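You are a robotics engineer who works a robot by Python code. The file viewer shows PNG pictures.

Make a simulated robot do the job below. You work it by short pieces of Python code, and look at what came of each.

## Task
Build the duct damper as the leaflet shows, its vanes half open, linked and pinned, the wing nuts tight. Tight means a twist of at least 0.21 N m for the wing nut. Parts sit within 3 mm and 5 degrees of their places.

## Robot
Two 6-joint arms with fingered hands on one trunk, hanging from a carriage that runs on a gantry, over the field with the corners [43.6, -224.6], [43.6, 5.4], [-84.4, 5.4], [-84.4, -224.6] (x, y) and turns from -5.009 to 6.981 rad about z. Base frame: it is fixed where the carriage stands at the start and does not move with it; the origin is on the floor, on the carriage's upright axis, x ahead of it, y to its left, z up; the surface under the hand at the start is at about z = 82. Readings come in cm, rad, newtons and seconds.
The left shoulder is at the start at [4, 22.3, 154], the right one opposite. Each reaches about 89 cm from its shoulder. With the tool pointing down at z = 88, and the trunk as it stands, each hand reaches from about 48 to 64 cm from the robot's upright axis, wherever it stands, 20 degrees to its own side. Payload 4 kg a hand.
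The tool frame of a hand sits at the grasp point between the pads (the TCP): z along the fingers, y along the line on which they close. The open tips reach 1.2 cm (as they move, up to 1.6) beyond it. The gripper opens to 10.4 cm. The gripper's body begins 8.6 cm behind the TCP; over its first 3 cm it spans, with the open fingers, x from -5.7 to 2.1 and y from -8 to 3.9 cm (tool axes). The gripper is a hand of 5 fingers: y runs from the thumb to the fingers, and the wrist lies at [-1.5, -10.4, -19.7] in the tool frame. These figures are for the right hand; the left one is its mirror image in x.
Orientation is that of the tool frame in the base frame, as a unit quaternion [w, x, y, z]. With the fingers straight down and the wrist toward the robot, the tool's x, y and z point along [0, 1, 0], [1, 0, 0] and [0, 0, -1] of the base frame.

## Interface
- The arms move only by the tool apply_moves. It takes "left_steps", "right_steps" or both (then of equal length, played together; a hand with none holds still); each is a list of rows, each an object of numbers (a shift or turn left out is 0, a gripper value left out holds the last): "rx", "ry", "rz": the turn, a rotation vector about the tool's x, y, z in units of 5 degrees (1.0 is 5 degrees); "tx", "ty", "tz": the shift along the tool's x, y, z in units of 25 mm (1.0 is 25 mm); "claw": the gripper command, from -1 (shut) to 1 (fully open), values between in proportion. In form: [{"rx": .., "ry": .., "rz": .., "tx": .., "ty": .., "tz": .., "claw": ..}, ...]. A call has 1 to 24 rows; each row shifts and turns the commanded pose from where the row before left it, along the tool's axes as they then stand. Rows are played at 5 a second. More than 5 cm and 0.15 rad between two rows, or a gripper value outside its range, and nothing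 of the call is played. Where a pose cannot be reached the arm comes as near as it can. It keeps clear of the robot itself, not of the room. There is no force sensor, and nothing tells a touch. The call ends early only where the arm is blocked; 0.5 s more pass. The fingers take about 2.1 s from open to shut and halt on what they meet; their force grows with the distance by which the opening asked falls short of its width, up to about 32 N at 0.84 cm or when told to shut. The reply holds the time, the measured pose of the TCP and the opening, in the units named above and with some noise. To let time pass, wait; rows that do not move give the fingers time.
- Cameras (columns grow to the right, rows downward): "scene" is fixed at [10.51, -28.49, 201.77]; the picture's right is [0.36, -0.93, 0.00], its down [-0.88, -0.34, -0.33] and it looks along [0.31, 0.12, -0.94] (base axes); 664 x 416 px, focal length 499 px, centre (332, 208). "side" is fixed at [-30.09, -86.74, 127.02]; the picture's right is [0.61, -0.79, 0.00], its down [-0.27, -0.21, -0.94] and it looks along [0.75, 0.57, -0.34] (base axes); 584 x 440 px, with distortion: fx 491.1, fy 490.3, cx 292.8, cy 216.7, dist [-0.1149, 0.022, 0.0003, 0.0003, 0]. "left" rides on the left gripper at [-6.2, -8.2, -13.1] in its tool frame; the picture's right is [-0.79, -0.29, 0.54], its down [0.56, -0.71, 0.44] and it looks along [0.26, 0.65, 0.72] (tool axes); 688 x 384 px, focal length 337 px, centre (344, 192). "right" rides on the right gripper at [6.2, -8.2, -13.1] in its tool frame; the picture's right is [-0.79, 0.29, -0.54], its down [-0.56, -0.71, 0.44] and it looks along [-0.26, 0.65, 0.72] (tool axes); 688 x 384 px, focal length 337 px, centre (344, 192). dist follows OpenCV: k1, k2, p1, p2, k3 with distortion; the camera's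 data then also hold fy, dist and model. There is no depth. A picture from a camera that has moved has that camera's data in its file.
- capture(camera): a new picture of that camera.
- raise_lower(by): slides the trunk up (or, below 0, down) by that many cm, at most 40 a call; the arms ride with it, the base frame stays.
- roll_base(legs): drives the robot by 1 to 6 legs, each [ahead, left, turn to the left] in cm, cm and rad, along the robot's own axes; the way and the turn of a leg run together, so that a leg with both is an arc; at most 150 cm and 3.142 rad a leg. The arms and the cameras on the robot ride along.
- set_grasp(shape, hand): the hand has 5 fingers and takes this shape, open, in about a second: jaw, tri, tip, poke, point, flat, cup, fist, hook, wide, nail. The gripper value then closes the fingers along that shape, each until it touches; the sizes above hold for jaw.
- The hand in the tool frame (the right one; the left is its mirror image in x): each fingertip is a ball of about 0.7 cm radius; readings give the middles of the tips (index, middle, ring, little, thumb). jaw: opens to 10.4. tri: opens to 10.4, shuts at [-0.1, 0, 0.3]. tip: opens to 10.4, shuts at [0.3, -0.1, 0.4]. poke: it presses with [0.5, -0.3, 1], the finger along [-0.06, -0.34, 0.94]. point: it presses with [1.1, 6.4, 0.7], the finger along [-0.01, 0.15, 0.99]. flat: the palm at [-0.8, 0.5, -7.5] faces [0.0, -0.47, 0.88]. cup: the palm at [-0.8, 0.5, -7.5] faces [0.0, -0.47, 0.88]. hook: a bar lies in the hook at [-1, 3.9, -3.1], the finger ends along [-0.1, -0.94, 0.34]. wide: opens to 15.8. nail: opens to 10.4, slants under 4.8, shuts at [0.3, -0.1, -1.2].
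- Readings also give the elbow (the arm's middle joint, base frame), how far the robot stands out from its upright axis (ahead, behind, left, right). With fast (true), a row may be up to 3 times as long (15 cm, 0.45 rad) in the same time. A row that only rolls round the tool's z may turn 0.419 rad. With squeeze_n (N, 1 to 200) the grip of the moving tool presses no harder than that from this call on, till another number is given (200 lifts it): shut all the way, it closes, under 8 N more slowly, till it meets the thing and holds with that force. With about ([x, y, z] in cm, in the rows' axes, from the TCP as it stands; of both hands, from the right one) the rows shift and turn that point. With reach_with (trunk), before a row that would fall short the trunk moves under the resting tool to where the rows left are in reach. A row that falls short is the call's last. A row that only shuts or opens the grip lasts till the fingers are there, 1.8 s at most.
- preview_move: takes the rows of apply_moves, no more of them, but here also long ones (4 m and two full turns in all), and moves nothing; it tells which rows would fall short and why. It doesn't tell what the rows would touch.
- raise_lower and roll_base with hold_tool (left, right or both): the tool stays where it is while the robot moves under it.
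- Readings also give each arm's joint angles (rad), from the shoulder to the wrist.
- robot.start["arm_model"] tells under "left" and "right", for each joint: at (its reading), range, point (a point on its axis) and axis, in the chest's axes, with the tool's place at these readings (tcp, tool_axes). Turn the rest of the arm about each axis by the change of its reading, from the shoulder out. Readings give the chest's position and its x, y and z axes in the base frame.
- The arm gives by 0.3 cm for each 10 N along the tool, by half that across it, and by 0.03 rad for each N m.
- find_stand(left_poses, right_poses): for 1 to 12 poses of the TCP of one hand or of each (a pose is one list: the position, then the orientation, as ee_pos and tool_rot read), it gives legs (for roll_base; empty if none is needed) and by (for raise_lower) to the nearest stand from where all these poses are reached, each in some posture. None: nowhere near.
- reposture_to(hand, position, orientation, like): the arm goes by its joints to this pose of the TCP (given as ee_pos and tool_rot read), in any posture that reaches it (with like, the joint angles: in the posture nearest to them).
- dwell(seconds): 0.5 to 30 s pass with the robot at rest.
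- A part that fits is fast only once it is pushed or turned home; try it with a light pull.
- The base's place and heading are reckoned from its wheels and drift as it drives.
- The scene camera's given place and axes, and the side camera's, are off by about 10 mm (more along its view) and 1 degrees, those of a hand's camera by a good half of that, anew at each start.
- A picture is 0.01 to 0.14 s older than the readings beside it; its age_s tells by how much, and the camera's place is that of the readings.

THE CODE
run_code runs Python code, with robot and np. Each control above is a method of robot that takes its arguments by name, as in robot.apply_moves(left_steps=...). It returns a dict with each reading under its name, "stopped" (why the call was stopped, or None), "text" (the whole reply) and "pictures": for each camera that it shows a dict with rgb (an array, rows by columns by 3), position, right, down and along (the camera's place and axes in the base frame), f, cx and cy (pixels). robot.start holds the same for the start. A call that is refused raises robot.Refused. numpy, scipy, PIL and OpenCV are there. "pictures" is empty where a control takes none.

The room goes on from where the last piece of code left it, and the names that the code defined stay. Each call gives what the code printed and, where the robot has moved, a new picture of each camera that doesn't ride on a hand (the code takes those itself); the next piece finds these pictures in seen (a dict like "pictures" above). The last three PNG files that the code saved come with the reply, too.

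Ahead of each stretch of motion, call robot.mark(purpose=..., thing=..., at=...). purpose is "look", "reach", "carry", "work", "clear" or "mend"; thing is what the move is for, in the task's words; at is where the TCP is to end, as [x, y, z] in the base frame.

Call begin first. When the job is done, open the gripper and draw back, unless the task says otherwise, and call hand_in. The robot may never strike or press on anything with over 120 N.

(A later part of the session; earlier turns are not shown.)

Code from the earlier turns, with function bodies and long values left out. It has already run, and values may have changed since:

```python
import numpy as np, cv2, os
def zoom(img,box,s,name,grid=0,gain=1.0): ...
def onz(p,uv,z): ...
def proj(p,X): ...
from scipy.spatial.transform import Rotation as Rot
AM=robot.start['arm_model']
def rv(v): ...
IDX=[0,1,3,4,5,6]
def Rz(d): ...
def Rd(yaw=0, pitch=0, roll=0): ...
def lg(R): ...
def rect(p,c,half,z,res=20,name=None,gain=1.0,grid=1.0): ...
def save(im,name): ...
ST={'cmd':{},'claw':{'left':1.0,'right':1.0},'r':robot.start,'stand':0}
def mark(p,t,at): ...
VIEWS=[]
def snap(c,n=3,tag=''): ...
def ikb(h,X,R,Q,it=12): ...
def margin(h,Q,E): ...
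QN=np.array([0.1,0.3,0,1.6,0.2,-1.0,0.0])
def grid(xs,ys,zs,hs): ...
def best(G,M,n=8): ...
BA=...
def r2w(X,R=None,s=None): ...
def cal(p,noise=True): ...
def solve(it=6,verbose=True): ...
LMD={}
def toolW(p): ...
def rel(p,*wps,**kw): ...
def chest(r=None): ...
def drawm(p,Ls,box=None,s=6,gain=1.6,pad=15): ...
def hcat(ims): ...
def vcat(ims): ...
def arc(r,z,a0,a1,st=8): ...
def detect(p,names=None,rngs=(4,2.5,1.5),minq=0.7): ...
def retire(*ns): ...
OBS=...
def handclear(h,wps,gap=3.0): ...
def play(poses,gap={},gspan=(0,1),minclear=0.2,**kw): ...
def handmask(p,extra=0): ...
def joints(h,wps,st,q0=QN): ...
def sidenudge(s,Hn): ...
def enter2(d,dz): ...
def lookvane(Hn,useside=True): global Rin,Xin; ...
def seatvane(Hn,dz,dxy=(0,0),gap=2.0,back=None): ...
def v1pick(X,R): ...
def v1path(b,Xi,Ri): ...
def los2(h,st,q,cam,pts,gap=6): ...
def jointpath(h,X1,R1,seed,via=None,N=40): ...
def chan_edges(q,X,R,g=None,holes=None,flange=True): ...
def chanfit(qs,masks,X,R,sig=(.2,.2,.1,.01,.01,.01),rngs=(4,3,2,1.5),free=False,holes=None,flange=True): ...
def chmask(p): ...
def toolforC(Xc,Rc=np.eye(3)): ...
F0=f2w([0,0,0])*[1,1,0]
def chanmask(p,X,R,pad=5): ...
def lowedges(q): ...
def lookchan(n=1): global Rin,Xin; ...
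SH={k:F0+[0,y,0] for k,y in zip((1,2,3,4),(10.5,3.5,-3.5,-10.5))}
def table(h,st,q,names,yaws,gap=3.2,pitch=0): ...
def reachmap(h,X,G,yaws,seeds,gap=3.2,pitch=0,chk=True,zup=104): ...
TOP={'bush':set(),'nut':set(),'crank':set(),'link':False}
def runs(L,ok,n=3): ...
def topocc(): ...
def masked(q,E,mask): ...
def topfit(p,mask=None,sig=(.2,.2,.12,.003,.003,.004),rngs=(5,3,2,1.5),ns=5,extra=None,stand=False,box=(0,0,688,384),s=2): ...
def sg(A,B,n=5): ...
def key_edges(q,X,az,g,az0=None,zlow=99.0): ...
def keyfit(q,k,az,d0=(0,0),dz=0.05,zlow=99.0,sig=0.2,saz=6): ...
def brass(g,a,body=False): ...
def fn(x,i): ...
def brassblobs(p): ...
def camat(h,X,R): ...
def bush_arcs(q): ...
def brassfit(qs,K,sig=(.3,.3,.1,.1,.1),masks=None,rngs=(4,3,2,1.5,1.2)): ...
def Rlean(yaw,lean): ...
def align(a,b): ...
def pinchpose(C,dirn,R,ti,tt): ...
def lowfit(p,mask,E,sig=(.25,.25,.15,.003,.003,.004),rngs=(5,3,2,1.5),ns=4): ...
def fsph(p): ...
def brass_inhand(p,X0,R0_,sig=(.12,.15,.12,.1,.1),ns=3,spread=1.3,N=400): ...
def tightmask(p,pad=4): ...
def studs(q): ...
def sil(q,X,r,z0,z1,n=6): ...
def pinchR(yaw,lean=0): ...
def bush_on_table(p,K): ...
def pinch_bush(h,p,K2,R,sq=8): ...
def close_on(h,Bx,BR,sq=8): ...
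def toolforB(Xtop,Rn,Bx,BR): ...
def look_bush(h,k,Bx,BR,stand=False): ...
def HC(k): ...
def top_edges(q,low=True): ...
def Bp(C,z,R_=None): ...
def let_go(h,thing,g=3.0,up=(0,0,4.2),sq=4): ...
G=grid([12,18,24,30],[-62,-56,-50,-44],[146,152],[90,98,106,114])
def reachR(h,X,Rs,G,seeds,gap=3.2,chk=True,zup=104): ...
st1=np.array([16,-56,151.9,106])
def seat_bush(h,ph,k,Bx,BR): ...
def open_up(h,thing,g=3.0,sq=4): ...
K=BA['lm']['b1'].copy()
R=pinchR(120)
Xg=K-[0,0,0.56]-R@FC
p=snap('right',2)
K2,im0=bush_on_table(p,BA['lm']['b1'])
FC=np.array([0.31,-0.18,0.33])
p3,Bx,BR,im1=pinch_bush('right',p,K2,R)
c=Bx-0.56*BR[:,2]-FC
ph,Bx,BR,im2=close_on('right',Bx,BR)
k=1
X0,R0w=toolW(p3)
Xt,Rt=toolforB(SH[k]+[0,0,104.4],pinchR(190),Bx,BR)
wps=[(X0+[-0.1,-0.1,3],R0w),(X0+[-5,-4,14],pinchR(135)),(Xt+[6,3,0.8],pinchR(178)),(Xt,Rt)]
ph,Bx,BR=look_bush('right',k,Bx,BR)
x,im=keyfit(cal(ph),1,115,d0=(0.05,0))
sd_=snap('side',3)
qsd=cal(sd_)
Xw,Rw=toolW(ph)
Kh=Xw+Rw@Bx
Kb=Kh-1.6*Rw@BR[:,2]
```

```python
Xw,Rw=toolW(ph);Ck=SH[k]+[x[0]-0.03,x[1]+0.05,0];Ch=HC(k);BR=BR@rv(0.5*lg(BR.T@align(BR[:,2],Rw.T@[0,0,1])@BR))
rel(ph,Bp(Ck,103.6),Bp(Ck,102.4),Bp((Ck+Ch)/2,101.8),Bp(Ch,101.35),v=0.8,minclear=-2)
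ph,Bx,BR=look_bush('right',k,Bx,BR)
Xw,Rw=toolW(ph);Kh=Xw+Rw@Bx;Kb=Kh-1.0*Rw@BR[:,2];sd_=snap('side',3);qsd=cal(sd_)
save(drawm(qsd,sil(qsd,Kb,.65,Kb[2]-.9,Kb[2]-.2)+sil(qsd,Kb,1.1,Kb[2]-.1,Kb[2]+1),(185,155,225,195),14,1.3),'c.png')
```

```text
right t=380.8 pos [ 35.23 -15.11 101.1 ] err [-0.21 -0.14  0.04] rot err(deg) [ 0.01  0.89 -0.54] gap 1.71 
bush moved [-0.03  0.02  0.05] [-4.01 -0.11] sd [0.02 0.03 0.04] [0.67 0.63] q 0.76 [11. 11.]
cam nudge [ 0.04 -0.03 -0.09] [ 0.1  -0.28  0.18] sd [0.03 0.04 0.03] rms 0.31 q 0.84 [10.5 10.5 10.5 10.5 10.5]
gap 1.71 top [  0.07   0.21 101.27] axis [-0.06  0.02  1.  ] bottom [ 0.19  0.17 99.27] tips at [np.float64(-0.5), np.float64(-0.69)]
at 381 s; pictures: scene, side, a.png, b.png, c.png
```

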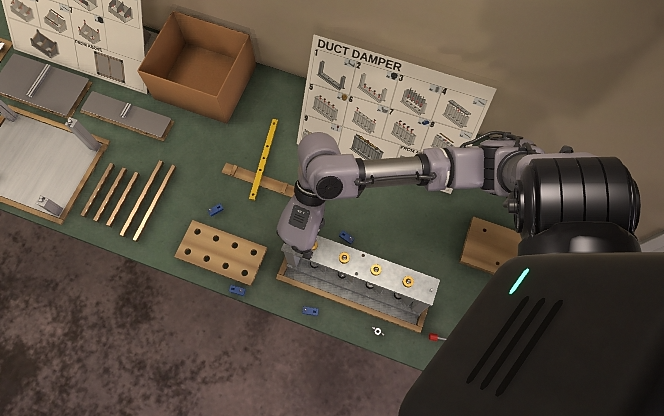

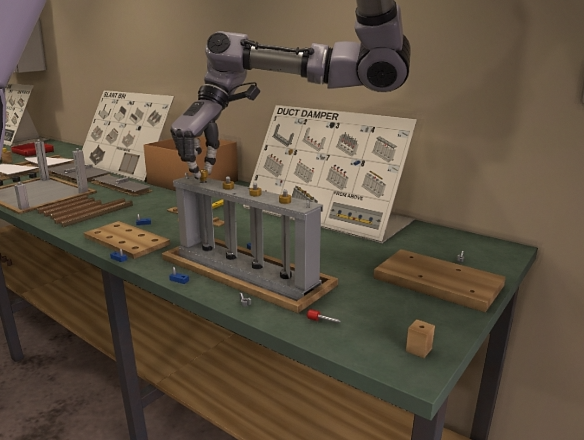

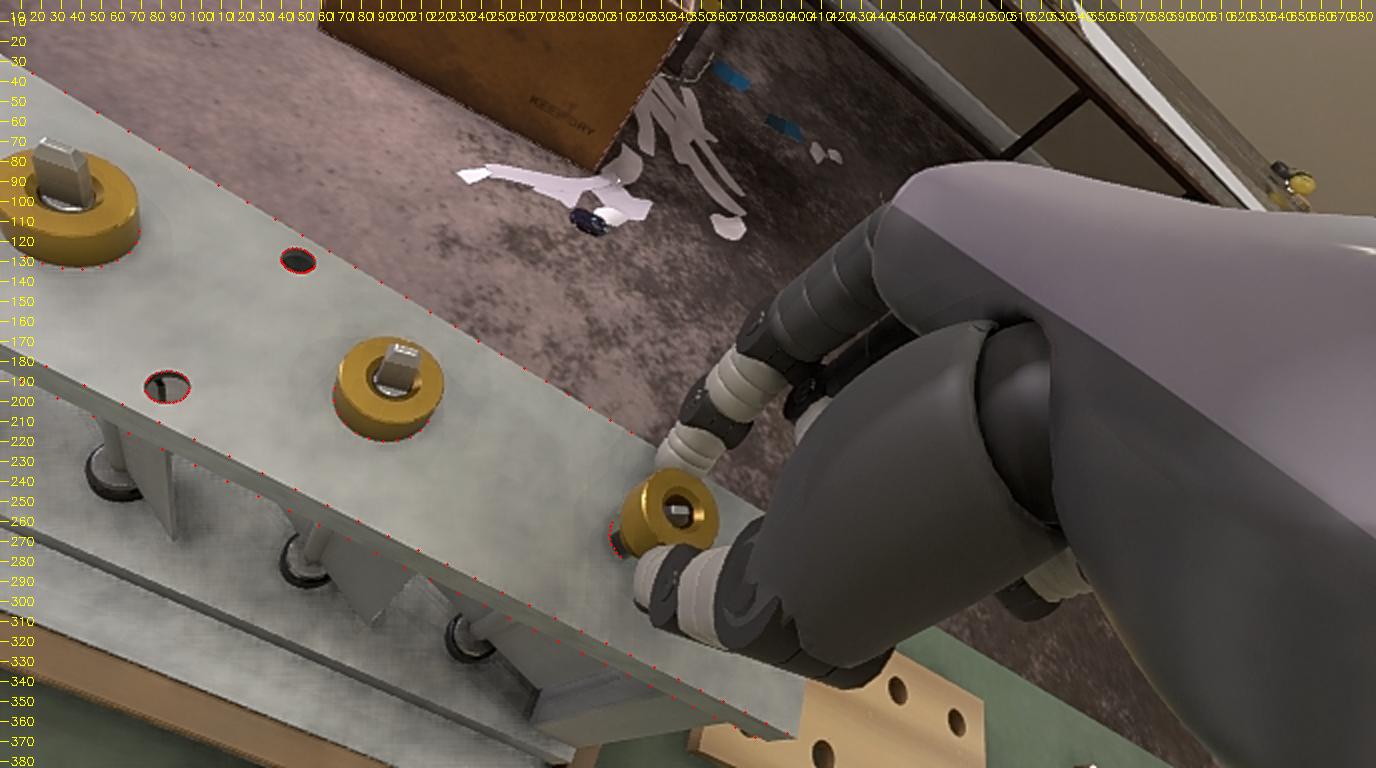

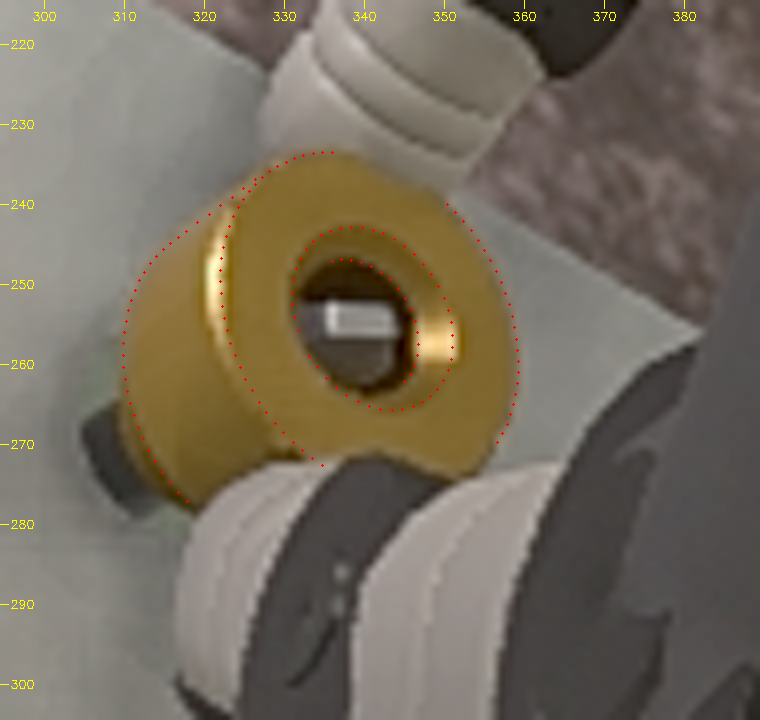

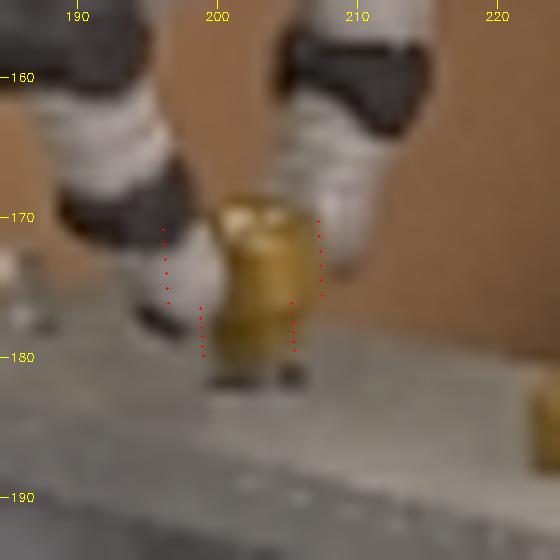

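```python
Xw,Rw=toolW(ph);d=np.array([-0.03,-0.06,0]);z=(Xw+Rw@Bx)[2]
rel(ph,(Xw+d+[0,0,101.1-z],Rw),(Xw+d+[0,0,100.9-z],Rw),(Xw+d+[0,0,100.4-z],Rw),n=6,minclear=-2)
ph,Bx,BR=look_bush('right',k,Bx,BR)
```

```text
right clearance 0.89 row 5 sphere 4 chan
right t=382.9 pos [ 35.25 -15.02 100.21] err [-0.16  0.01  0.02] rot err(deg) [ 0.01  0.89 -0.54] gap 1.71 
bush moved [-0.02  0.04  0.02] [ 2.9  -1.78] sd [0.02 0.03 0.04] [0.65 0.57] q 0.73 [10.6 10.6]
cam nudge [ 0.02 -0.13 -0.06] [ 0.09 -0.23  0.14] sd [0.03 0.04 0.04] rms 0.31 q 0.85 [10.5 10.5 10.5 10.5 10.5]
gap 1.71 top [  0.07   0.1  100.37] axis [-0.03 -0.02  1.  ] bottom [ 0.12  0.14 98.38] tips at [np.float64(-0.52), np.float64(-0.63)]
at 383 s; pictures: scene, side, a.png, b.png
```

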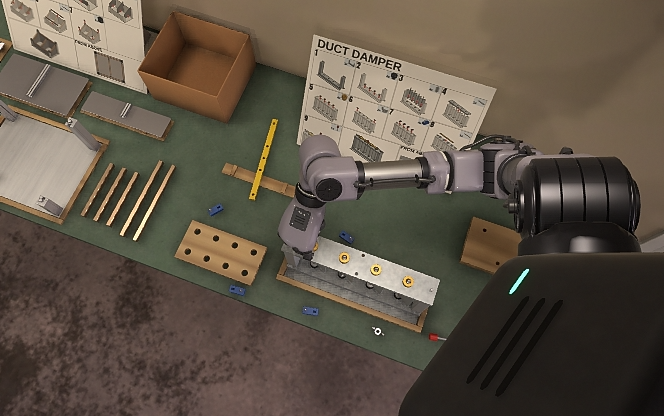

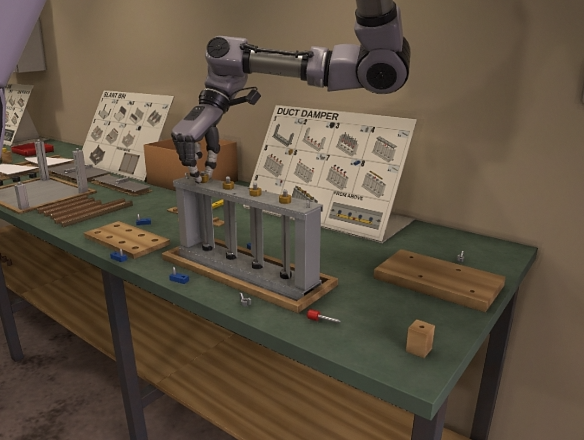

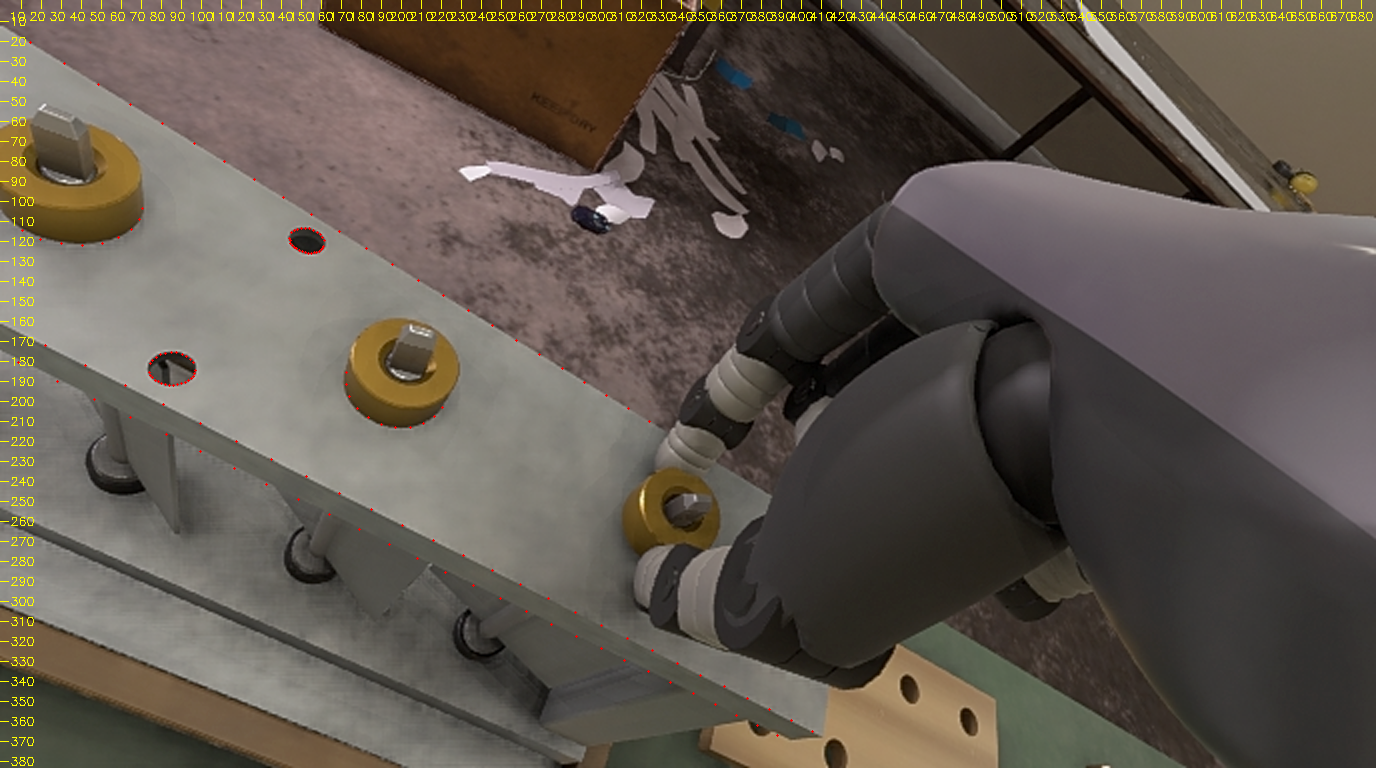

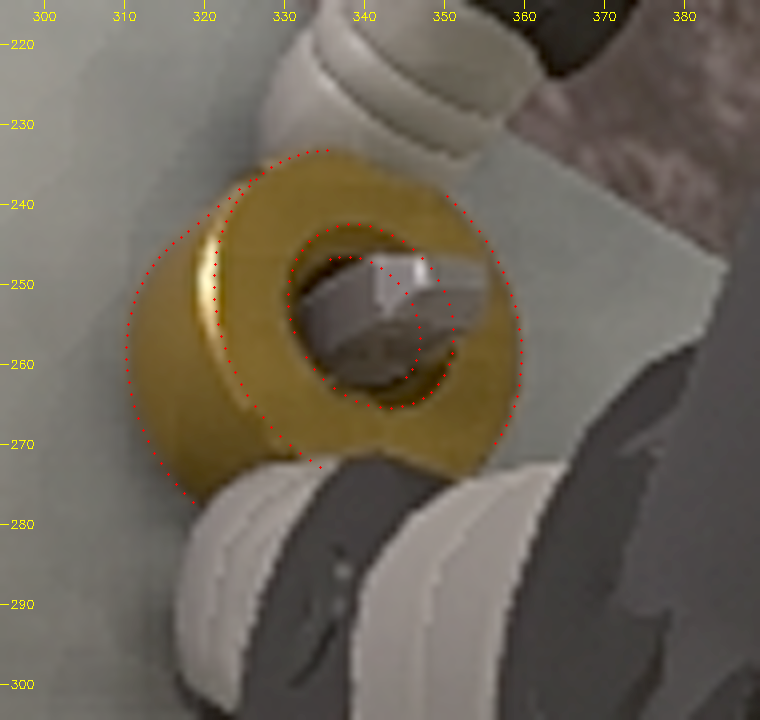

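```python
let_go('right','brass bush',3.1,(0,0,4.5));TOP['bush'].add(1)
OBS['B1']=(HC(1)[0]-1.1,HC(1)[0]+1.1,HC(1)[1]-1.1,HC(1)[1]+1.1,98.9,100.1)
h=snap('right',2);topfit(h,tightmask(h,8))
K4,t4,im4=brassfit([cal(h)],HC(1)+[0,0,100.1],sig=(.1,.1,.1,.01,.01),masks=[tightmask(h,1)&(np.arange(688)[None]>312)]);print(K4-HC(1));save(im4,'b.png')
def bestviews(X,n=6,half=2.4,cams=('left','right'),s=None,tmax=1e9):
    out=[]
    for v in VIEWS:
        if v['cam'] not in cams or v['t']>tmax: continue
        q=cal(v);d=(X-q['position'])@q['along']
        if d<5: continue
        uv=proj(q,X);r=half*337/d
        if not(r*.6<uv[0]<688-r*.6 and r*.6<uv[1]<384-r*.6): continue
        if handmask(v)[int(uv[1]),int(uv[0])]: continue
        out.append((np.linalg.norm(X-q['position']),v['id'],uv,r))
    out.sort(key=lambda o:o[0]);sel=[]
    for o in out:
        if all(np.linalg.norm(cal(VIEWS[o[1]])['position']-cal(VIEWS[s_[1]])['position'])>3 for s_ in sel): sel.append(o)
        if len(sel)==n: break
    ims=[]
    for d,i,uv,r in sel:
        b=(max(0,int(uv[0]-r)),max(0,int(uv[1]-r)),min(688,int(uv[0]+r)),min(384,int(uv[1]+r)));ims.append(zoom(VIEWS[i]['rgb'],b,max(2,int(380/(2*r))),None,10,1.3));print(i,round(d,1),cal(VIEWS[i])['position'])
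    return [s_[1] for s_ in sel],ims
ids,ims=bestviews(np.array([25.7,-34.9,83]),8);save(vcat([hcat(ims[:4]),hcat(ims[4:])]),'a.png')
ids2,ims=bestviews(np.array([66.6,-59,83]),4);save(hcat(ims),'c.png')
```

```text
right clearance 0.90 row 0 sphere 4 chan
right t=385.5 pos [ 35.52 -15.07 104.99] err [ 0.11 -0.04  0.2 ] rot err(deg) [ 0.08  0.64 -0.54] gap 3.05 
cam nudge [ 0.04 -0.09 -0.1 ] [ 0.05 -0.22  0.24] sd [0.04 0.05 0.03] rms 0.28 q 0.89 [10.6 10.6 10.6 10.6 10.6]
brass [ 35.44 -15.45 100.03] [0.3  0.54] sd [0.02 0.02 0.05] [0.43 0.42] rms 0.31 q 0.73
[  0.01   0.   100.03]
61 13.4 [ 24.65 -23.49  89.97]
77 18.6 [ 23.71 -33.84 101.42]
207 33.3 [ 40.44 -39.44 112.56]
173 34.5 [ 43.83 -31.31 112.1 ]
215 36.1 [ 45.07 -27.72 112.63]
205 37.2 [ 40.76 -39.15 116.7 ]
223 37.8 [ 43.51 -21.16 113.4 ]
183 38.7 [ 43.77 -36.29 117.21]
148 24.8 [ 51.91 -44.75  97.07]
56 51.0 [ 22.28 -38.12  97.01]
45 51.0 [ 34.54 -40.76 118.21]
113 52.0 [ 20.98 -35.6   91.94]
at 385 s; pictures: scene, side, b.png, a.png, c.png
```

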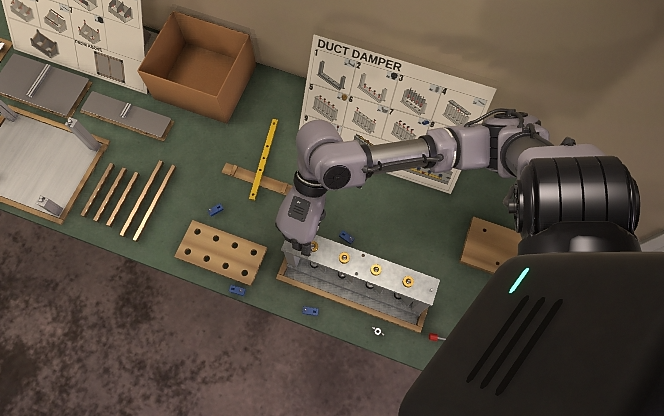

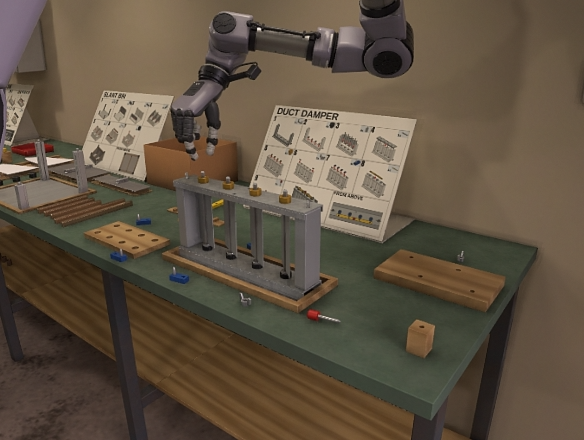

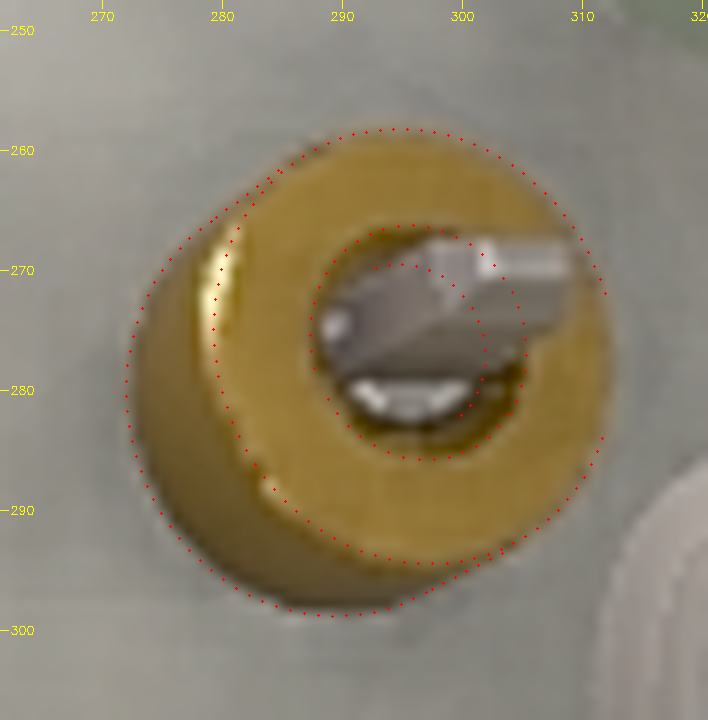

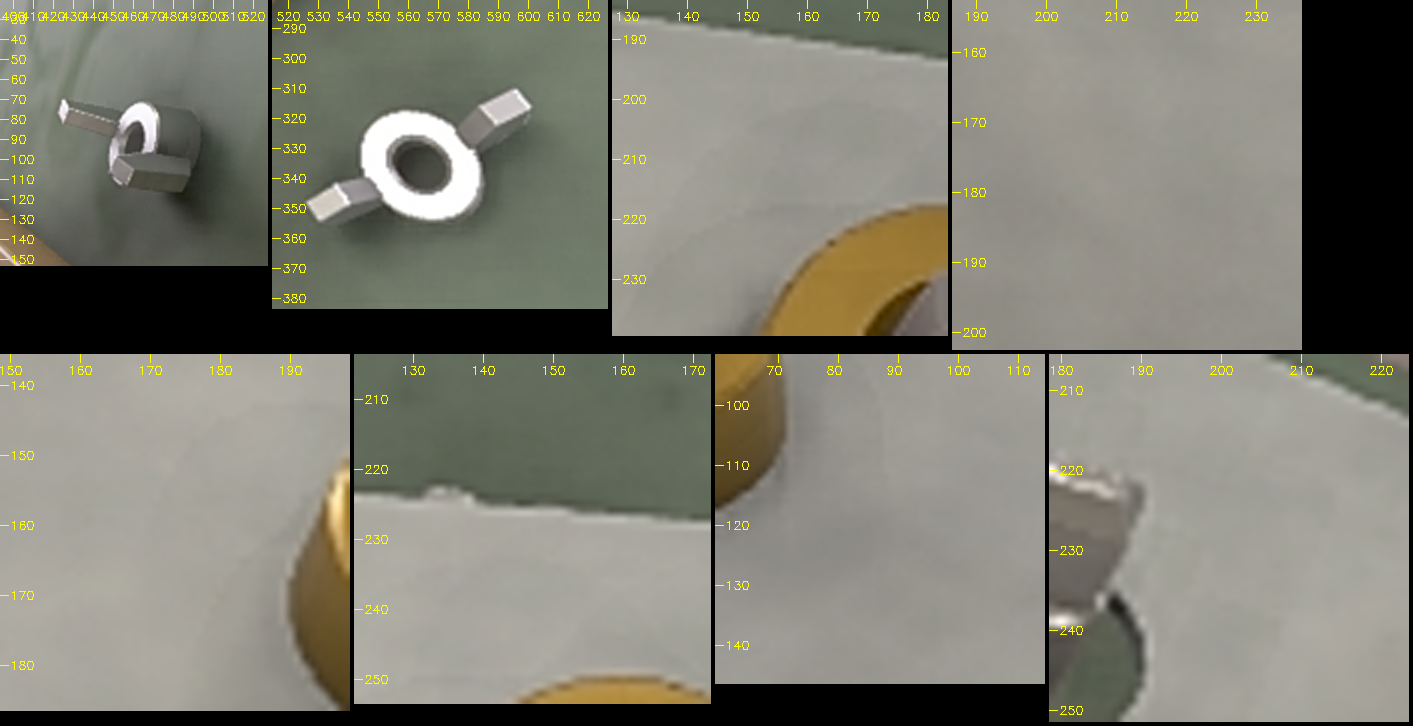

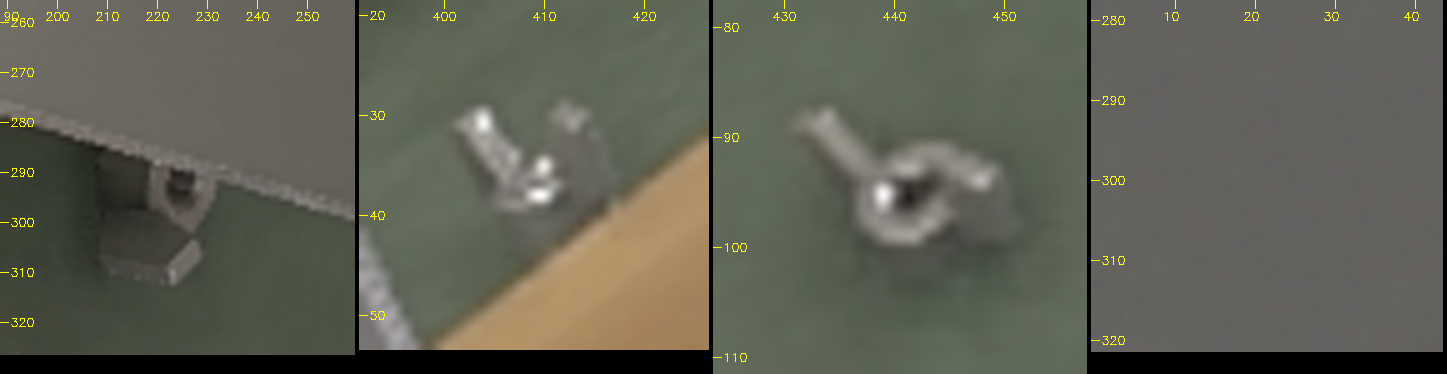

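```python
save(hcat([zoom(VIEWS[61]['rgb'],(415,60,505,130),10,None,5,1.2),zoom(VIEWS[77]['rgb'],(520,290,610,365),10,None,5,1.0)]),'a.png')
sd_=snap('side',5);save(hcat([zoom(sd_['rgb'],(230,285,260,315),20,None,5,1.2),zoom(sd_['rgb'],(445,242,475,272),20,None,5,1.2)]),'b.png')
```

```text
at 385 s; pictures: a.png, b.png
```

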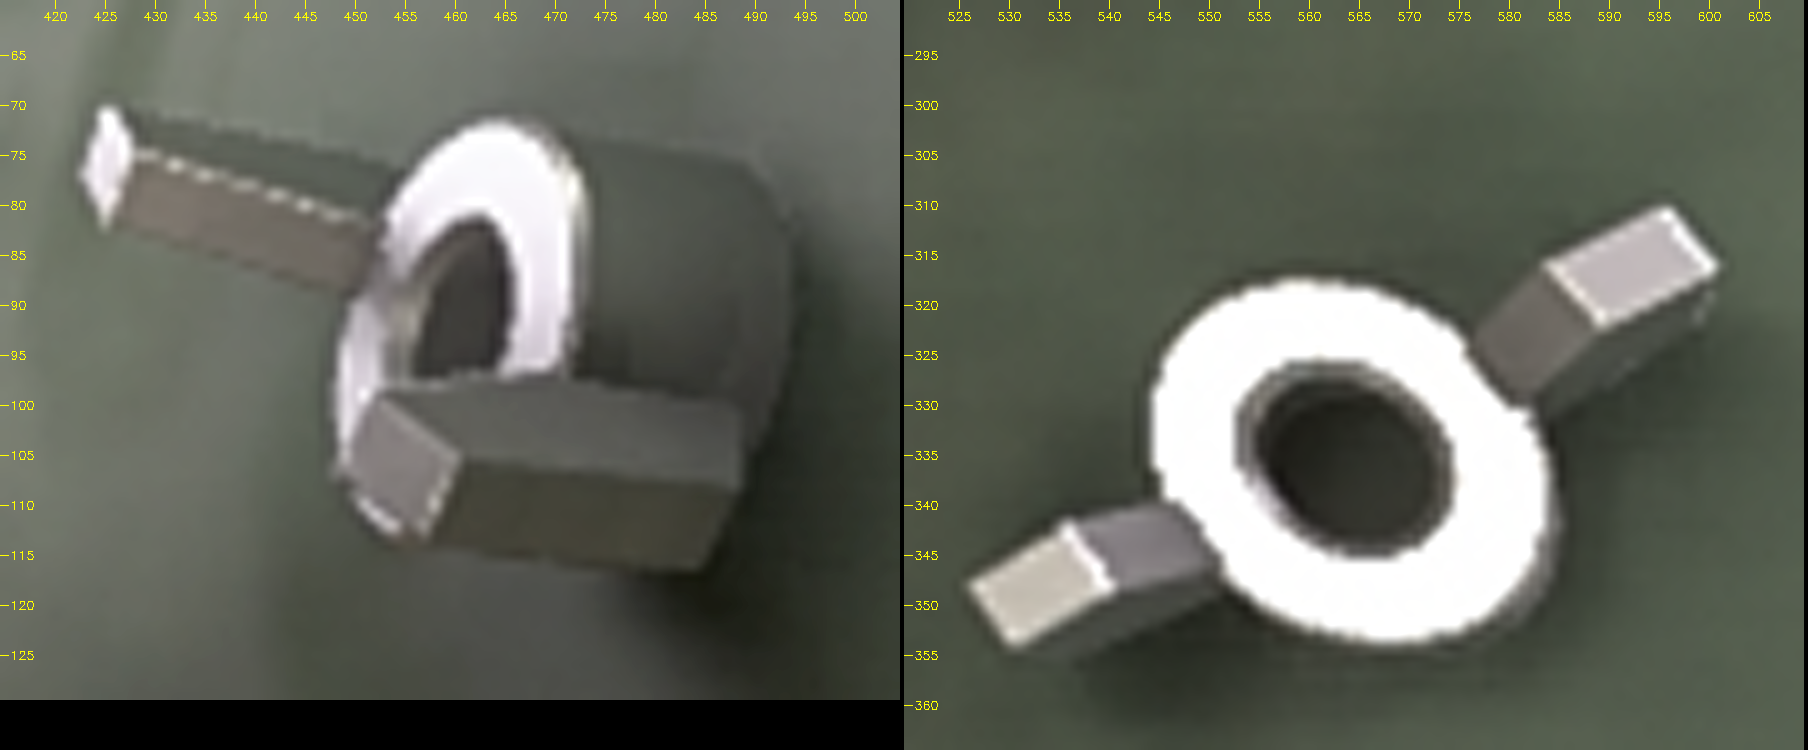

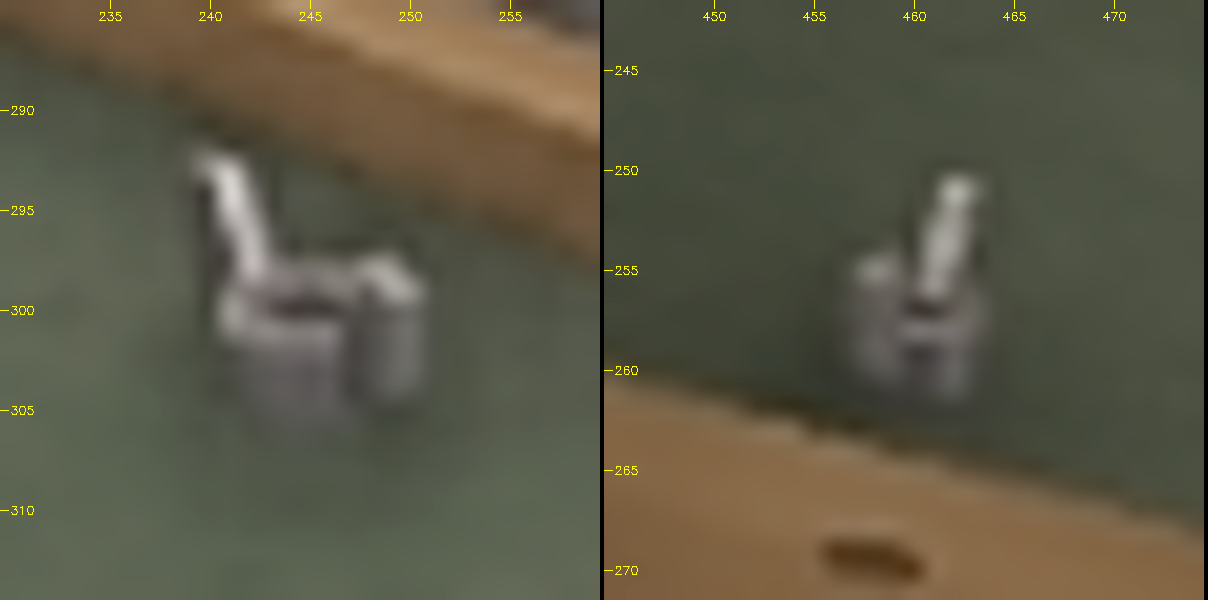

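```python
qa,qb=cal(VIEWS[61]),cal(VIEWS[77])
from scipy.optimize import least_squares
from scipy.spatial.distance import cdist
def wingpts(g,s):
    t,ri,zi,ro,zo,rb,zb=g[:7];return np.array([[s*r,u*t,z] for r,z in((ri,zi),(ro,zo),(rb,zb)) for u in(1,-1)])
ptsA=np.array([(452.5,98.5),(460.5,105.5),(457,113.5),(448,106.5),(488.5,108),(484.5,116.5),(425,70),(428,74.5),(425,82),(422.5,77)])-0.5
ptsB=np.array([(584,316),(596,310),(601,316),(589.5,322),(526,348),(536,341.5),(540.5,348),(530.5,354.5)])-0.5
rimA=np.array([(464,71.5),(473.5,82),(447.8,98),(455,78),(472,95)])-.5;rimB=np.array([(544.3,332),(560,317.3),(584,340),(568,353.5),(549,320.5),(580,349.5)])-.5
botA=np.array([(490,77),(493.7,85),(492.5,96),(490,103)])-.5
def res(x):
    out=[]
    for q,pts,rim,c,bot in((qa,ptsA,rimA,x[0:2],botA),(qb,ptsB,rimB,x[2:4],None)):
        O=np.r_[c,82.15];R=Rz(x[4]);W=np.vstack([wingpts(x[7:],1),wingpts(x[7:],-1)])@R.T+O
        if q is qb: W=W[[0,1,2,3,6,7,8,9]]
        uv=proj(q,W);j=cdist(pts,uv).argmin(1);out+=list((uv[j]-pts).ravel())
        out+=list(cdist(rim,proj(q,arc(x[5],x[6],0,360,1)+O)).min(1))
        if bot is not None: out+=list(cdist(bot,proj(q,arc(x[5],0,0,360,1)+O)).min(1))
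    return np.r_[out,(x[0:2]-x[2:4])/0.15]
c=onz(qb,(564,335),83.2);e=onz(qb,(592,316),84.1)-onz(qb,(533,348),84.1);az=np.degrees(np.arctan2(e[1],e[0]))
so=least_squares(res,[c[0],c[1],c[0],c[1],az,0.75,1.05,0.17,1.0,2.1,1.45,2.0,1.15,0.3],loss='soft_l1');x=so.x;print(x.round(2),np.sqrt(np.mean(so.fun**2)))
def nutlines(g,r,hh):
    L=[arc(r,hh,0,360,10),arc(r,0,0,360,10),arc(0.38,hh,0,360,20)]
    for s in(1,-1):
        P_=wingpts(g,s);L+=[sg(P_[a],P_[b],8) for a,b in((0,1),(2,3),(4,5),(0,2),(1,3),(2,4),(3,5))]
    return L
save(hcat([drawm(q,[L@Rz(x[4]).T+np.r_[c_,82.15] for L in nutlines(x[7:],x[5],x[6])],None,10,1.2,6) for q,c_ in((qa,x[:2]),(qb,x[2:4]))]),'a.png')
NX=x.copy()
print('bore',[np.linalg.norm(onz(qb,uv,82.15+x[6])[:2]-x[2:4]).round(2) for uv in((552.3,333),(574.3,336),(554.5,333))])
print('wing root',[(Rz(x[4]).T@(onz(qb,uv,82.15+x[6])-np.r_[x[2:4],82.15])).round(2) for uv in((575.5,324.5),(581,330),(546.5,339.5),(551,346))])
```

```text
[  25.87  -34.95   25.97  -34.76 -102.14    0.74    0.84    0.14    1.1     1.76    1.61    1.68    1.52    0.58] 0.4144002047241088
bore [np.float64(0.41), np.float64(0.4), np.float64(0.33)]
wing root [array([0.67, 0.11, 0.84]), array([ 0.69, -0.16,  0.84]), array([-0.7 ,  0.13,  0.84]), array([-0.71, -0.15,  0.84])]
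at 385 s; pictures: a.png
```

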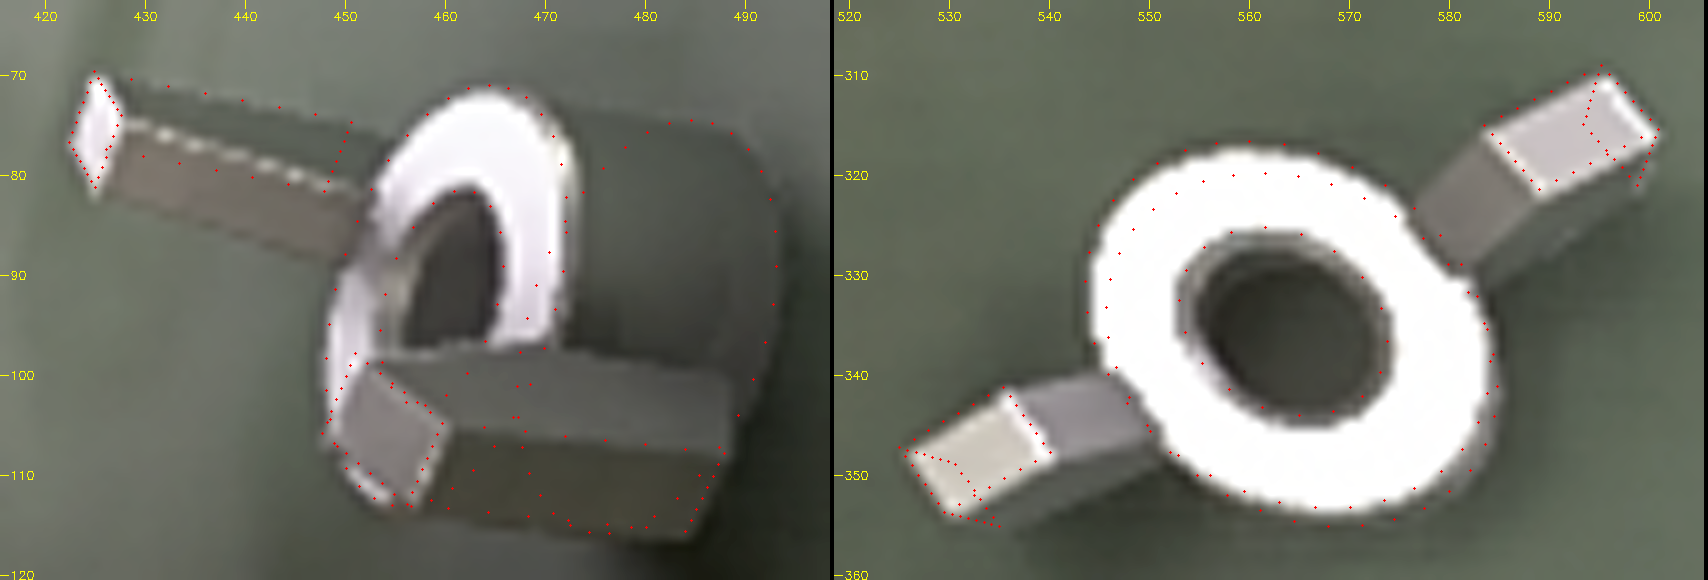

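```python
print(np.round(AM['right']['range'],2).tolist(),IDX)
def yawrange(h,Xl,y0,seed,step=8,mmin=0.04):
    """Xl: TCP in the chest frame (N,3); yaw relative to the heading"""
    N=len(Xl);Q0,E=ikb(h,Xl,np.tile(Rd(y0),(N,1,1)),np.tile(seed,(N,1)),30);ok0=margin(h,Q0,E)>mmin;lim=[]
    for s in(-1,1):
        Q=Q0.copy();ok=ok0.copy();L=np.full(N,float(y0))
        for i in range(1,36):
            y=y0+s*i*step;Q2,E=ikb(h,Xl,np.tile(Rd(y),(N,1,1)),Q,5);ok&=(margin(h,Q2,E)>mmin)&(np.abs(Q2-Q).max(1)<0.45);Q=Q2;L[ok]=y
            if not ok.any(): break
        lim.append(L)
    return lim[0],lim[1],Q0
Xl=np.array([(x,y,z) for x in range(20,71,5) for y in range(-70,1,5) for z in(-36,-42,-48,-54,-60)],float)
out=[]
for y0,seed in((0,QN),(45,[-0.1,0.35,0,1.9,0.96,-1.3,-0.8]),(-45,QN)):
    lo,hi,Q0=yawrange('right',Xl,y0,np.array(seed,float))
    for i in np.argsort(lo-hi)[:8]: print(y0,Xl[i],lo[i],hi[i],hi[i]-lo[i],Q0[i].round(2))
```

```text
[[-1.15, 2.97], [-0.4, 2.57], [0.0, 0.0], [0.03, 2.51], [-2.86, 2.86], [-2.01, 2.01], [-3.0, 3.0]] [0, 1, 3, 4, 5, 6]
0 [ 40. -35. -60.] -168.0 160.0 328.0 [-0.23  0.23  0.    1.67  0.21 -0.79  0.03]
0 [ 40. -40. -60.] -176.0 152.0 328.0 [-0.23  0.37  0.    1.62  0.35 -0.74  0.03]
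0 [ 35. -50. -60.] -184.0 144.0 328.0 [-0.37  0.65  0.    1.56  0.66 -0.54 -0.01]
0 [ 35. -45. -60.] -176.0 152.0 328.0 [-0.39  0.54  0.    1.65  0.48 -0.61  0.07]
0 [ 25. -50. -60.] -168.0 160.0 328.0 [-0.72  0.75  0.    1.68  0.5  -0.3   0.25]
0 [ 30. -50. -60.] -176.0 152.0 328.0 [-0.55  0.71  0.    1.64  0.61 -0.43  0.11]
0 [ 25. -55. -60.] -176.0 144.0 320.0 [-0.7   0.86  0.    1.58  0.81 -0.23  0.04]
0 [ 30. -55. -60.] -184.0 136.0 320.0 [-0.52  0.81  0.    1.53  0.88 -0.38 -0.08]
45 [ 35. -45. -60.] -179.0 157.0 336.0 [-0.23  0.71  0.    1.49  1.33 -0.91 -1.12]
45 [ 25. -55. -60.] -179.0 149.0 328.0 [-0.45  0.98  0.    1.32  1.91 -0.81 -1.55]
45 [ 40. -35. -60.] -171.0 157.0 328.0 [-0.11  0.44  0.    1.58  0.95 -1.04 -0.95]
45 [ 25. -50. -60.] -171.0 157.0 328.0 [-0.55  0.96  0.    1.53  1.76 -0.69 -1.37]
45 [ 40. -40. -60.] -171.0 157.0 328.0 [-0.09  0.55  0.    1.48  1.1  -1.01 -1.03]
45 [ 30. -50. -60.] -179.0 149.0 328.0 [-0.36  0.87  0.    1.44  1.6  -0.82 -1.3 ]
45 [ 30. -55. -60.] -187.0 133.0 320.0 [-0.25  0.9   0.    1.23  1.73 -0.92 -1.48]
45 [ 35. -50. -60.] -179.0 141.0 320.0 [-0.16  0.78  0.    1.32  1.48 -0.95 -1.28]
-45 [ 30. -50. -60.] -181.0 155.0 336.0 [-0.47  0.48  0.    1.62 -0.2  -0.79  1.21]
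-45 [ 25. -50. -60.] -173.0 155.0 328.0 [-0.63  0.52  0.    1.68 -0.26 -0.72  1.35]
-45 [ 30. -55. -60.] -189.0 139.0 328.0 [-0.47  0.59  0.    1.53 -0.1  -0.7   1.22]
-45 [ 35. -45. -60.] -173.0 155.0 328.0 [-0.32  0.31  0.    1.6  -0.28 -0.89  1.08]
-45 [ 40. -40. -60.] -173.0 155.0 328.0 [-0.17  0.16  0.    1.52 -0.39 -0.94  1.01]
-45 [ 40. -35. -60.] -165.0 163.0 328.0 [-0.17  0.03  0.    1.54 -0.52 -0.96  1.01]
-45 [ 35. -50. -60.] -181.0 139.0 320.0 [-0.31  0.43  0.    1.54 -0.17 -0.83  1.1 ]
-45 [ 45. -30. -60.] -165.0 155.0 320.0 [-0.02 -0.09  0.    1.39 -0.65 -0.96  1.03]
at 385 s; pictures: none, as the robot has not moved
```

```python
print(robot.start['chest position'] if 'chest position' in robot.start else [k for k in robot.start][:40])
qsc=cal(snap('scene',1));s0=[v for v in VIEWS if v['cam']=='scene'][-3]
sc0=[v for v in VIEWS if v['cam']=='scene' and 312<v['t']<318][0];q0_=cal(sc0)
save(hcat([rect(q0_,(66.6,-59),2.5,83.6,res=60,gain=1.2),rect(q0_,(25.9,-34.9),2.5,83.6,res=60,gain=1.2)]),'a.png')
SR=F0+[0,-15.4,0];SL=F0+[0,15.4,0]
def loc(G,X): return np.einsum('nji,nj->ni',Rot.from_euler('z',G[:,3:4],degrees=True).as_matrix(),np.array(X,float)-G[:,:3])
G=grid(range(-35,31,5),range(-75,1,5),[152,158],range(15,106,15))
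res_={}
for n,X in(('SR',SR),('SL',SL)):
    Xl=loc(G,X+[0,0,100.8]);ok=(np.hypot(Xl[:,0],Xl[:,1])<75)&(Xl[:,1]<0)&(Xl[:,0]>10);lo=np.zeros(len(G));hi=lo.copy()
    lo[ok],hi[ok],_=yawrange('right',Xl[ok],0,QN);res_[n]=(lo,hi)
rg={n:res_[n][1]-res_[n][0] for n in res_}
NR=lambda az:Rz(az-90)@Rd(90)@align([0.74,4.4,0.1],[0,1,0])
pk={}
for n,X,azs in(('w1',np.array([25.9,-34.9,83.6]),(78,258)),('w2',np.array([66.6,-59,83.6]),(5,185))):
    pk[n]=reachR('right',X,[NR(a) for a in azs],G,[QN,[-0.1,0.35,0,1.9,0.96,-1.3,-0.8]],gap=4.2,chk=False,zup=100)
    print(n,[handclear('right',[(X+[0,0,20],NR(a)),(X,NR(a))],4.2) for a in azs])
for name,sc_ in(('w1+SL',np.minimum(rg['SL']/600,pk['w1'].max(0))),('w1+SR',np.minimum(rg['SR']/600,pk['w1'].max(0))),('w2+SR',np.minimum(rg['SR']/600,pk['w2'].max(0))),('SL+SR',np.minimum(rg['SR'],rg['SL'])/600),('w1+both',np.minimum(np.minimum(rg['SR'],rg['SL'])/600,pk['w1'].max(0)))):
    print(name)
    for i in np.argsort(-sc_)[:4]: print(' ',G[i],'SL',res_['SL'][0][i]+G[i,3],res_['SL'][1][i]+G[i,3],'SR',res_['SR'][0][i]+G[i,3],res_['SR'][1][i]+G[i,3],pk['w1'][:,i].round(2),pk['w2'][:,i].round(2))
```

```text
[-0.14, -0.08, 154.08]
Traceback (most recent call last):
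  File "code244", line 3, in <module>
    sc0=[v for v in VIEWS if v['cam']=='scene' and 312<v['t']<318][0];q0_=cal(sc0)
        ~~~~~~~~~~~~~~~~~~~~~~~~~~~~~~~~~~~~~~~~~~~~~~~~~~~~~~~~~~^^^
IndexError: list index out of range
at 385 s; pictures: none, as the robot has not moved
```

```python
sc0=[v for v in VIEWS if v['cam']=='scene' and 305<v['t']<330][0];q0_=cal(sc0)
save(hcat([rect(q0_,(66.6,-59),2.5,83.6,res=60,gain=1.2),rect(q0_,(25.9,-34.9),2.5,83.6,res=60,gain=1.2)]),'a.png')
SR=F0+[0,-15.4,0];SL=F0+[0,15.4,0]
def loc(G,X): return np.einsum('nji,nj->ni',Rot.from_euler('z',G[:,3:4],degrees=True).as_matrix(),np.array(X,float)-G[:,:3])
G=grid(range(-35,31,5),range(-75,1,5),[152,158],range(15,106,15))
res_={}
for n,X in(('SR',SR),('SL',SL)):
    Xl=loc(G,X+[0,0,100.8]);ok=(np.hypot(Xl[:,0],Xl[:,1])<75)&(Xl[:,1]<0)&(Xl[:,0]>10);lo=np.zeros(len(G));hi=lo.copy()
    lo[ok],hi[ok],_=yawrange('right',Xl[ok],0,QN);res_[n]=(lo,hi)
rg={n:res_[n][1]-res_[n][0] for n in res_}
NR=lambda az:Rz(az-90)@Rd(90)@align([0.74,4.4,0.1],[0,1,0])
pk={}
for n,X,azs in(('w1',np.array([25.9,-34.9,83.6]),(78,258)),('w2',np.array([66.6,-59,83.6]),(5,185))):
    pk[n]=reachR('right',X,[NR(a) for a in azs],G,[QN,[-0.1,0.35,0,1.9,0.96,-1.3,-0.8]],gap=4.2,chk=False,zup=100)
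    print(n,[handclear('right',[(X+[0,0,20],NR(a)),(X,NR(a))],4.2) for a in azs])
for name,sc_ in(('w1+SL',np.minimum(rg['SL']/600,pk['w1'].max(0))),('w1+SR',np.minimum(rg['SR']/600,pk['w1'].max(0))),('w2+SR',np.minimum(rg['SR']/600,pk['w2'].max(0))),('SL+SR',np.minimum(rg['SR'],rg['SL'])/600),('w1+both',np.minimum(np.minimum(rg['SR'],rg['SL'])/600,pk['w1'].max(0)))):
    print(name)
    for i in np.argsort(-sc_)[:4]: print(' ',G[i],'SL',res_['SL'][0][i]+G[i,3],res_['SL'][1][i]+G[i,3],'SR',res_['SR'][0][i]+G[i,3],res_['SR'][1][i]+G[i,3],pk['w1'][:,i].round(2),pk['w2'][:,i].round(2))
```

```text
w1 [(0.59, 7, 26, 'chan'), (-2.39, 14, 33, 'V3')]
w2 [(1.04, 14, 9, 'w2'), (1.04, 14, 9, 'w2')]
w1+SL
  [-25. -30. 152.  45.] SL -75.0 141.0 SR -83.0 165.0 [ 0.45 -0.73] [-1.59 -3.73]
  [-30. -10. 152.  30.] SL -90.0 118.0 SR -130.0 94.0 [ 0.43 -0.18] [-2.9  -4.79]
  [-25. -25. 158.  45.] SL -75.0 133.0 SR -131.0 189.0 [ 0.36 -0.11] [-2.03 -4.31]
  [ -5. -70. 152. 105.] SL -39.0 169.0 SR 105.0 105.0 [ 0.34 -0.29] [-3.   -2.44]
w1+SR
  [-15. -10. 158.  15.] SL 15.0 15.0 SR -161.0 167.0 [0.54 0.09] [-2.08 -3.35]
  [-20. -15. 158.  30.] SL 14.0 158.0 SR -138.0 182.0 [0.54 0.05] [-1.92 -4.21]
  [-10.   0. 158.  15.] SL 15.0 15.0 SR -153.0 159.0 [0.53 0.19] [-2.22 -3.61]
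  [-15.  -5. 158.  15.] SL 15.0 15.0 SR -169.0 159.0 [0.52 0.16] [-2.2 -4.1]
w2+SR
  [ -5. -65. 152.  75.] SL 35.0 139.0 SR -5.0 187.0 [-0.06 -1.06] [ 0.41 -1.23]
  [ -5. -70. 152.  75.] SL 35.0 115.0 SR 11.0 187.0 [-0.07 -0.76] [ 0.39 -1.99]
  [  5. -75. 158.  90.] SL 42.0 122.0 SR 34.0 210.0 [-0.09 -0.59] [ 0.39 -1.4 ]
  [  5. -70. 158.  90.] SL 10.0 146.0 SR 42.0 210.0 [-0.12 -0.42] [ 0.26 -1.48]
SL+SR
  [-20.  -5. 158.  30.] SL -138.0 190.0 SR -162.0 134.0 [0.33 0.11] [-2.56 -4.6 ]
  [  0. -55. 158.  90.] SL -78.0 250.0 SR -54.0 234.0 [ 0.   -0.63] [-0.67 -2.24]
  [-25.  -5. 152.  30.] SL -122.0 190.0 SR -170.0 118.0 [ 0.13 -0.12] [-2.45 -4.6 ]
  [-25. -10. 152.  30.] SL -130.0 158.0 SR -122.0 166.0 [ 0.31 -0.23] [-2.11 -4.38]
w1+both
  [-25. -30. 152.  45.] SL -75.0 141.0 SR -83.0 165.0 [ 0.45 -0.73] [-1.59 -3.73]
  [-25. -25. 158.  45.] SL -75.0 133.0 SR -131.0 189.0 [ 0.36 -0.11] [-2.03 -4.31]
  [-30. -10. 152.  30.] SL -90.0 118.0 SR -130.0 94.0 [ 0.43 -0.18] [-2.9  -4.79]
  [-20.  -5. 158.  30.] SL -138.0 190.0 SR -162.0 134.0 [0.33 0.11] [-2.56 -4.6 ]
at 385 s; pictures: a.png
```

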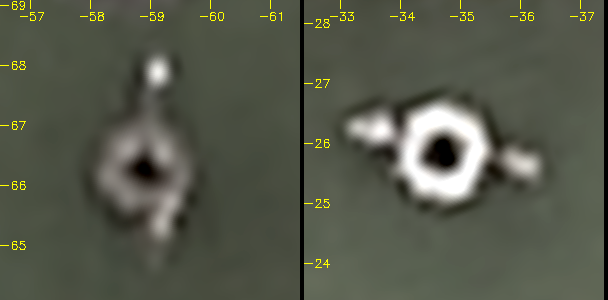

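```python
del OBS['w2']
W2=np.array([66.6,-59.15,82.15]);G=grid([5,10,16],[-56,-50,-44,-38],[151.9],[30,40,50,60,70])
r_=reachR('right',W2+[0,0,1.5],[NR(4)],G,[QN],gap=4.2,chk=False,zup=100)[0];best(G,r_,10)
qn=np.array(ST['r']['right_joint angles']);print(qn,ST['r']['left_joint angles'])
Xc,Rc=r2w(*chest());X0,R0w=toolW(h);print(Xc,X0,Rc.T@(X0-Xc))
print({k:ST['r'][k] for k in ST['r'] if 'out' in k or 'elbow' in k})
```

```text
[  5.  -56.  151.9  60. ] 0.54
[ 10.  -50.  151.9  50. ] 0.5
[ 10.  -56.  151.9  60. ] 0.49
[  5.  -56.  151.9  50. ] 0.47
[  5.  -50.  151.9  50. ] 0.45
[ 16.  -50.  151.9  50. ] 0.43
[ 16.  -44.  151.9  40. ] 0.43
[ 16.  -56.  151.9  60. ] 0.43
[  5.  -50.  151.9  40. ] 0.43
[ 10.  -56.  151.9  50. ] 0.42
[-0.25  0.67  0.    2.1   1.18 -1.36 -0.93] [-0.065, 0.611, 0.0, 2.098, 0.428, -1.274, 0.298]
[ 15.92 -55.82 151.91] [ 35.61 -15.01 104.89] [ 33.75 -30.23 -47.01]
{'left_elbow': [-26.14, -62.59, 123.45], 'right_elbow': [57.75, -43.58, 124.93], "right joints allow a turn about the tool's z of": [1.92, -0.698], 'stands out': [52.8, 9.4, 49.6, 51.4]}
at 385 s; pictures: none, as the robot has not moved
```

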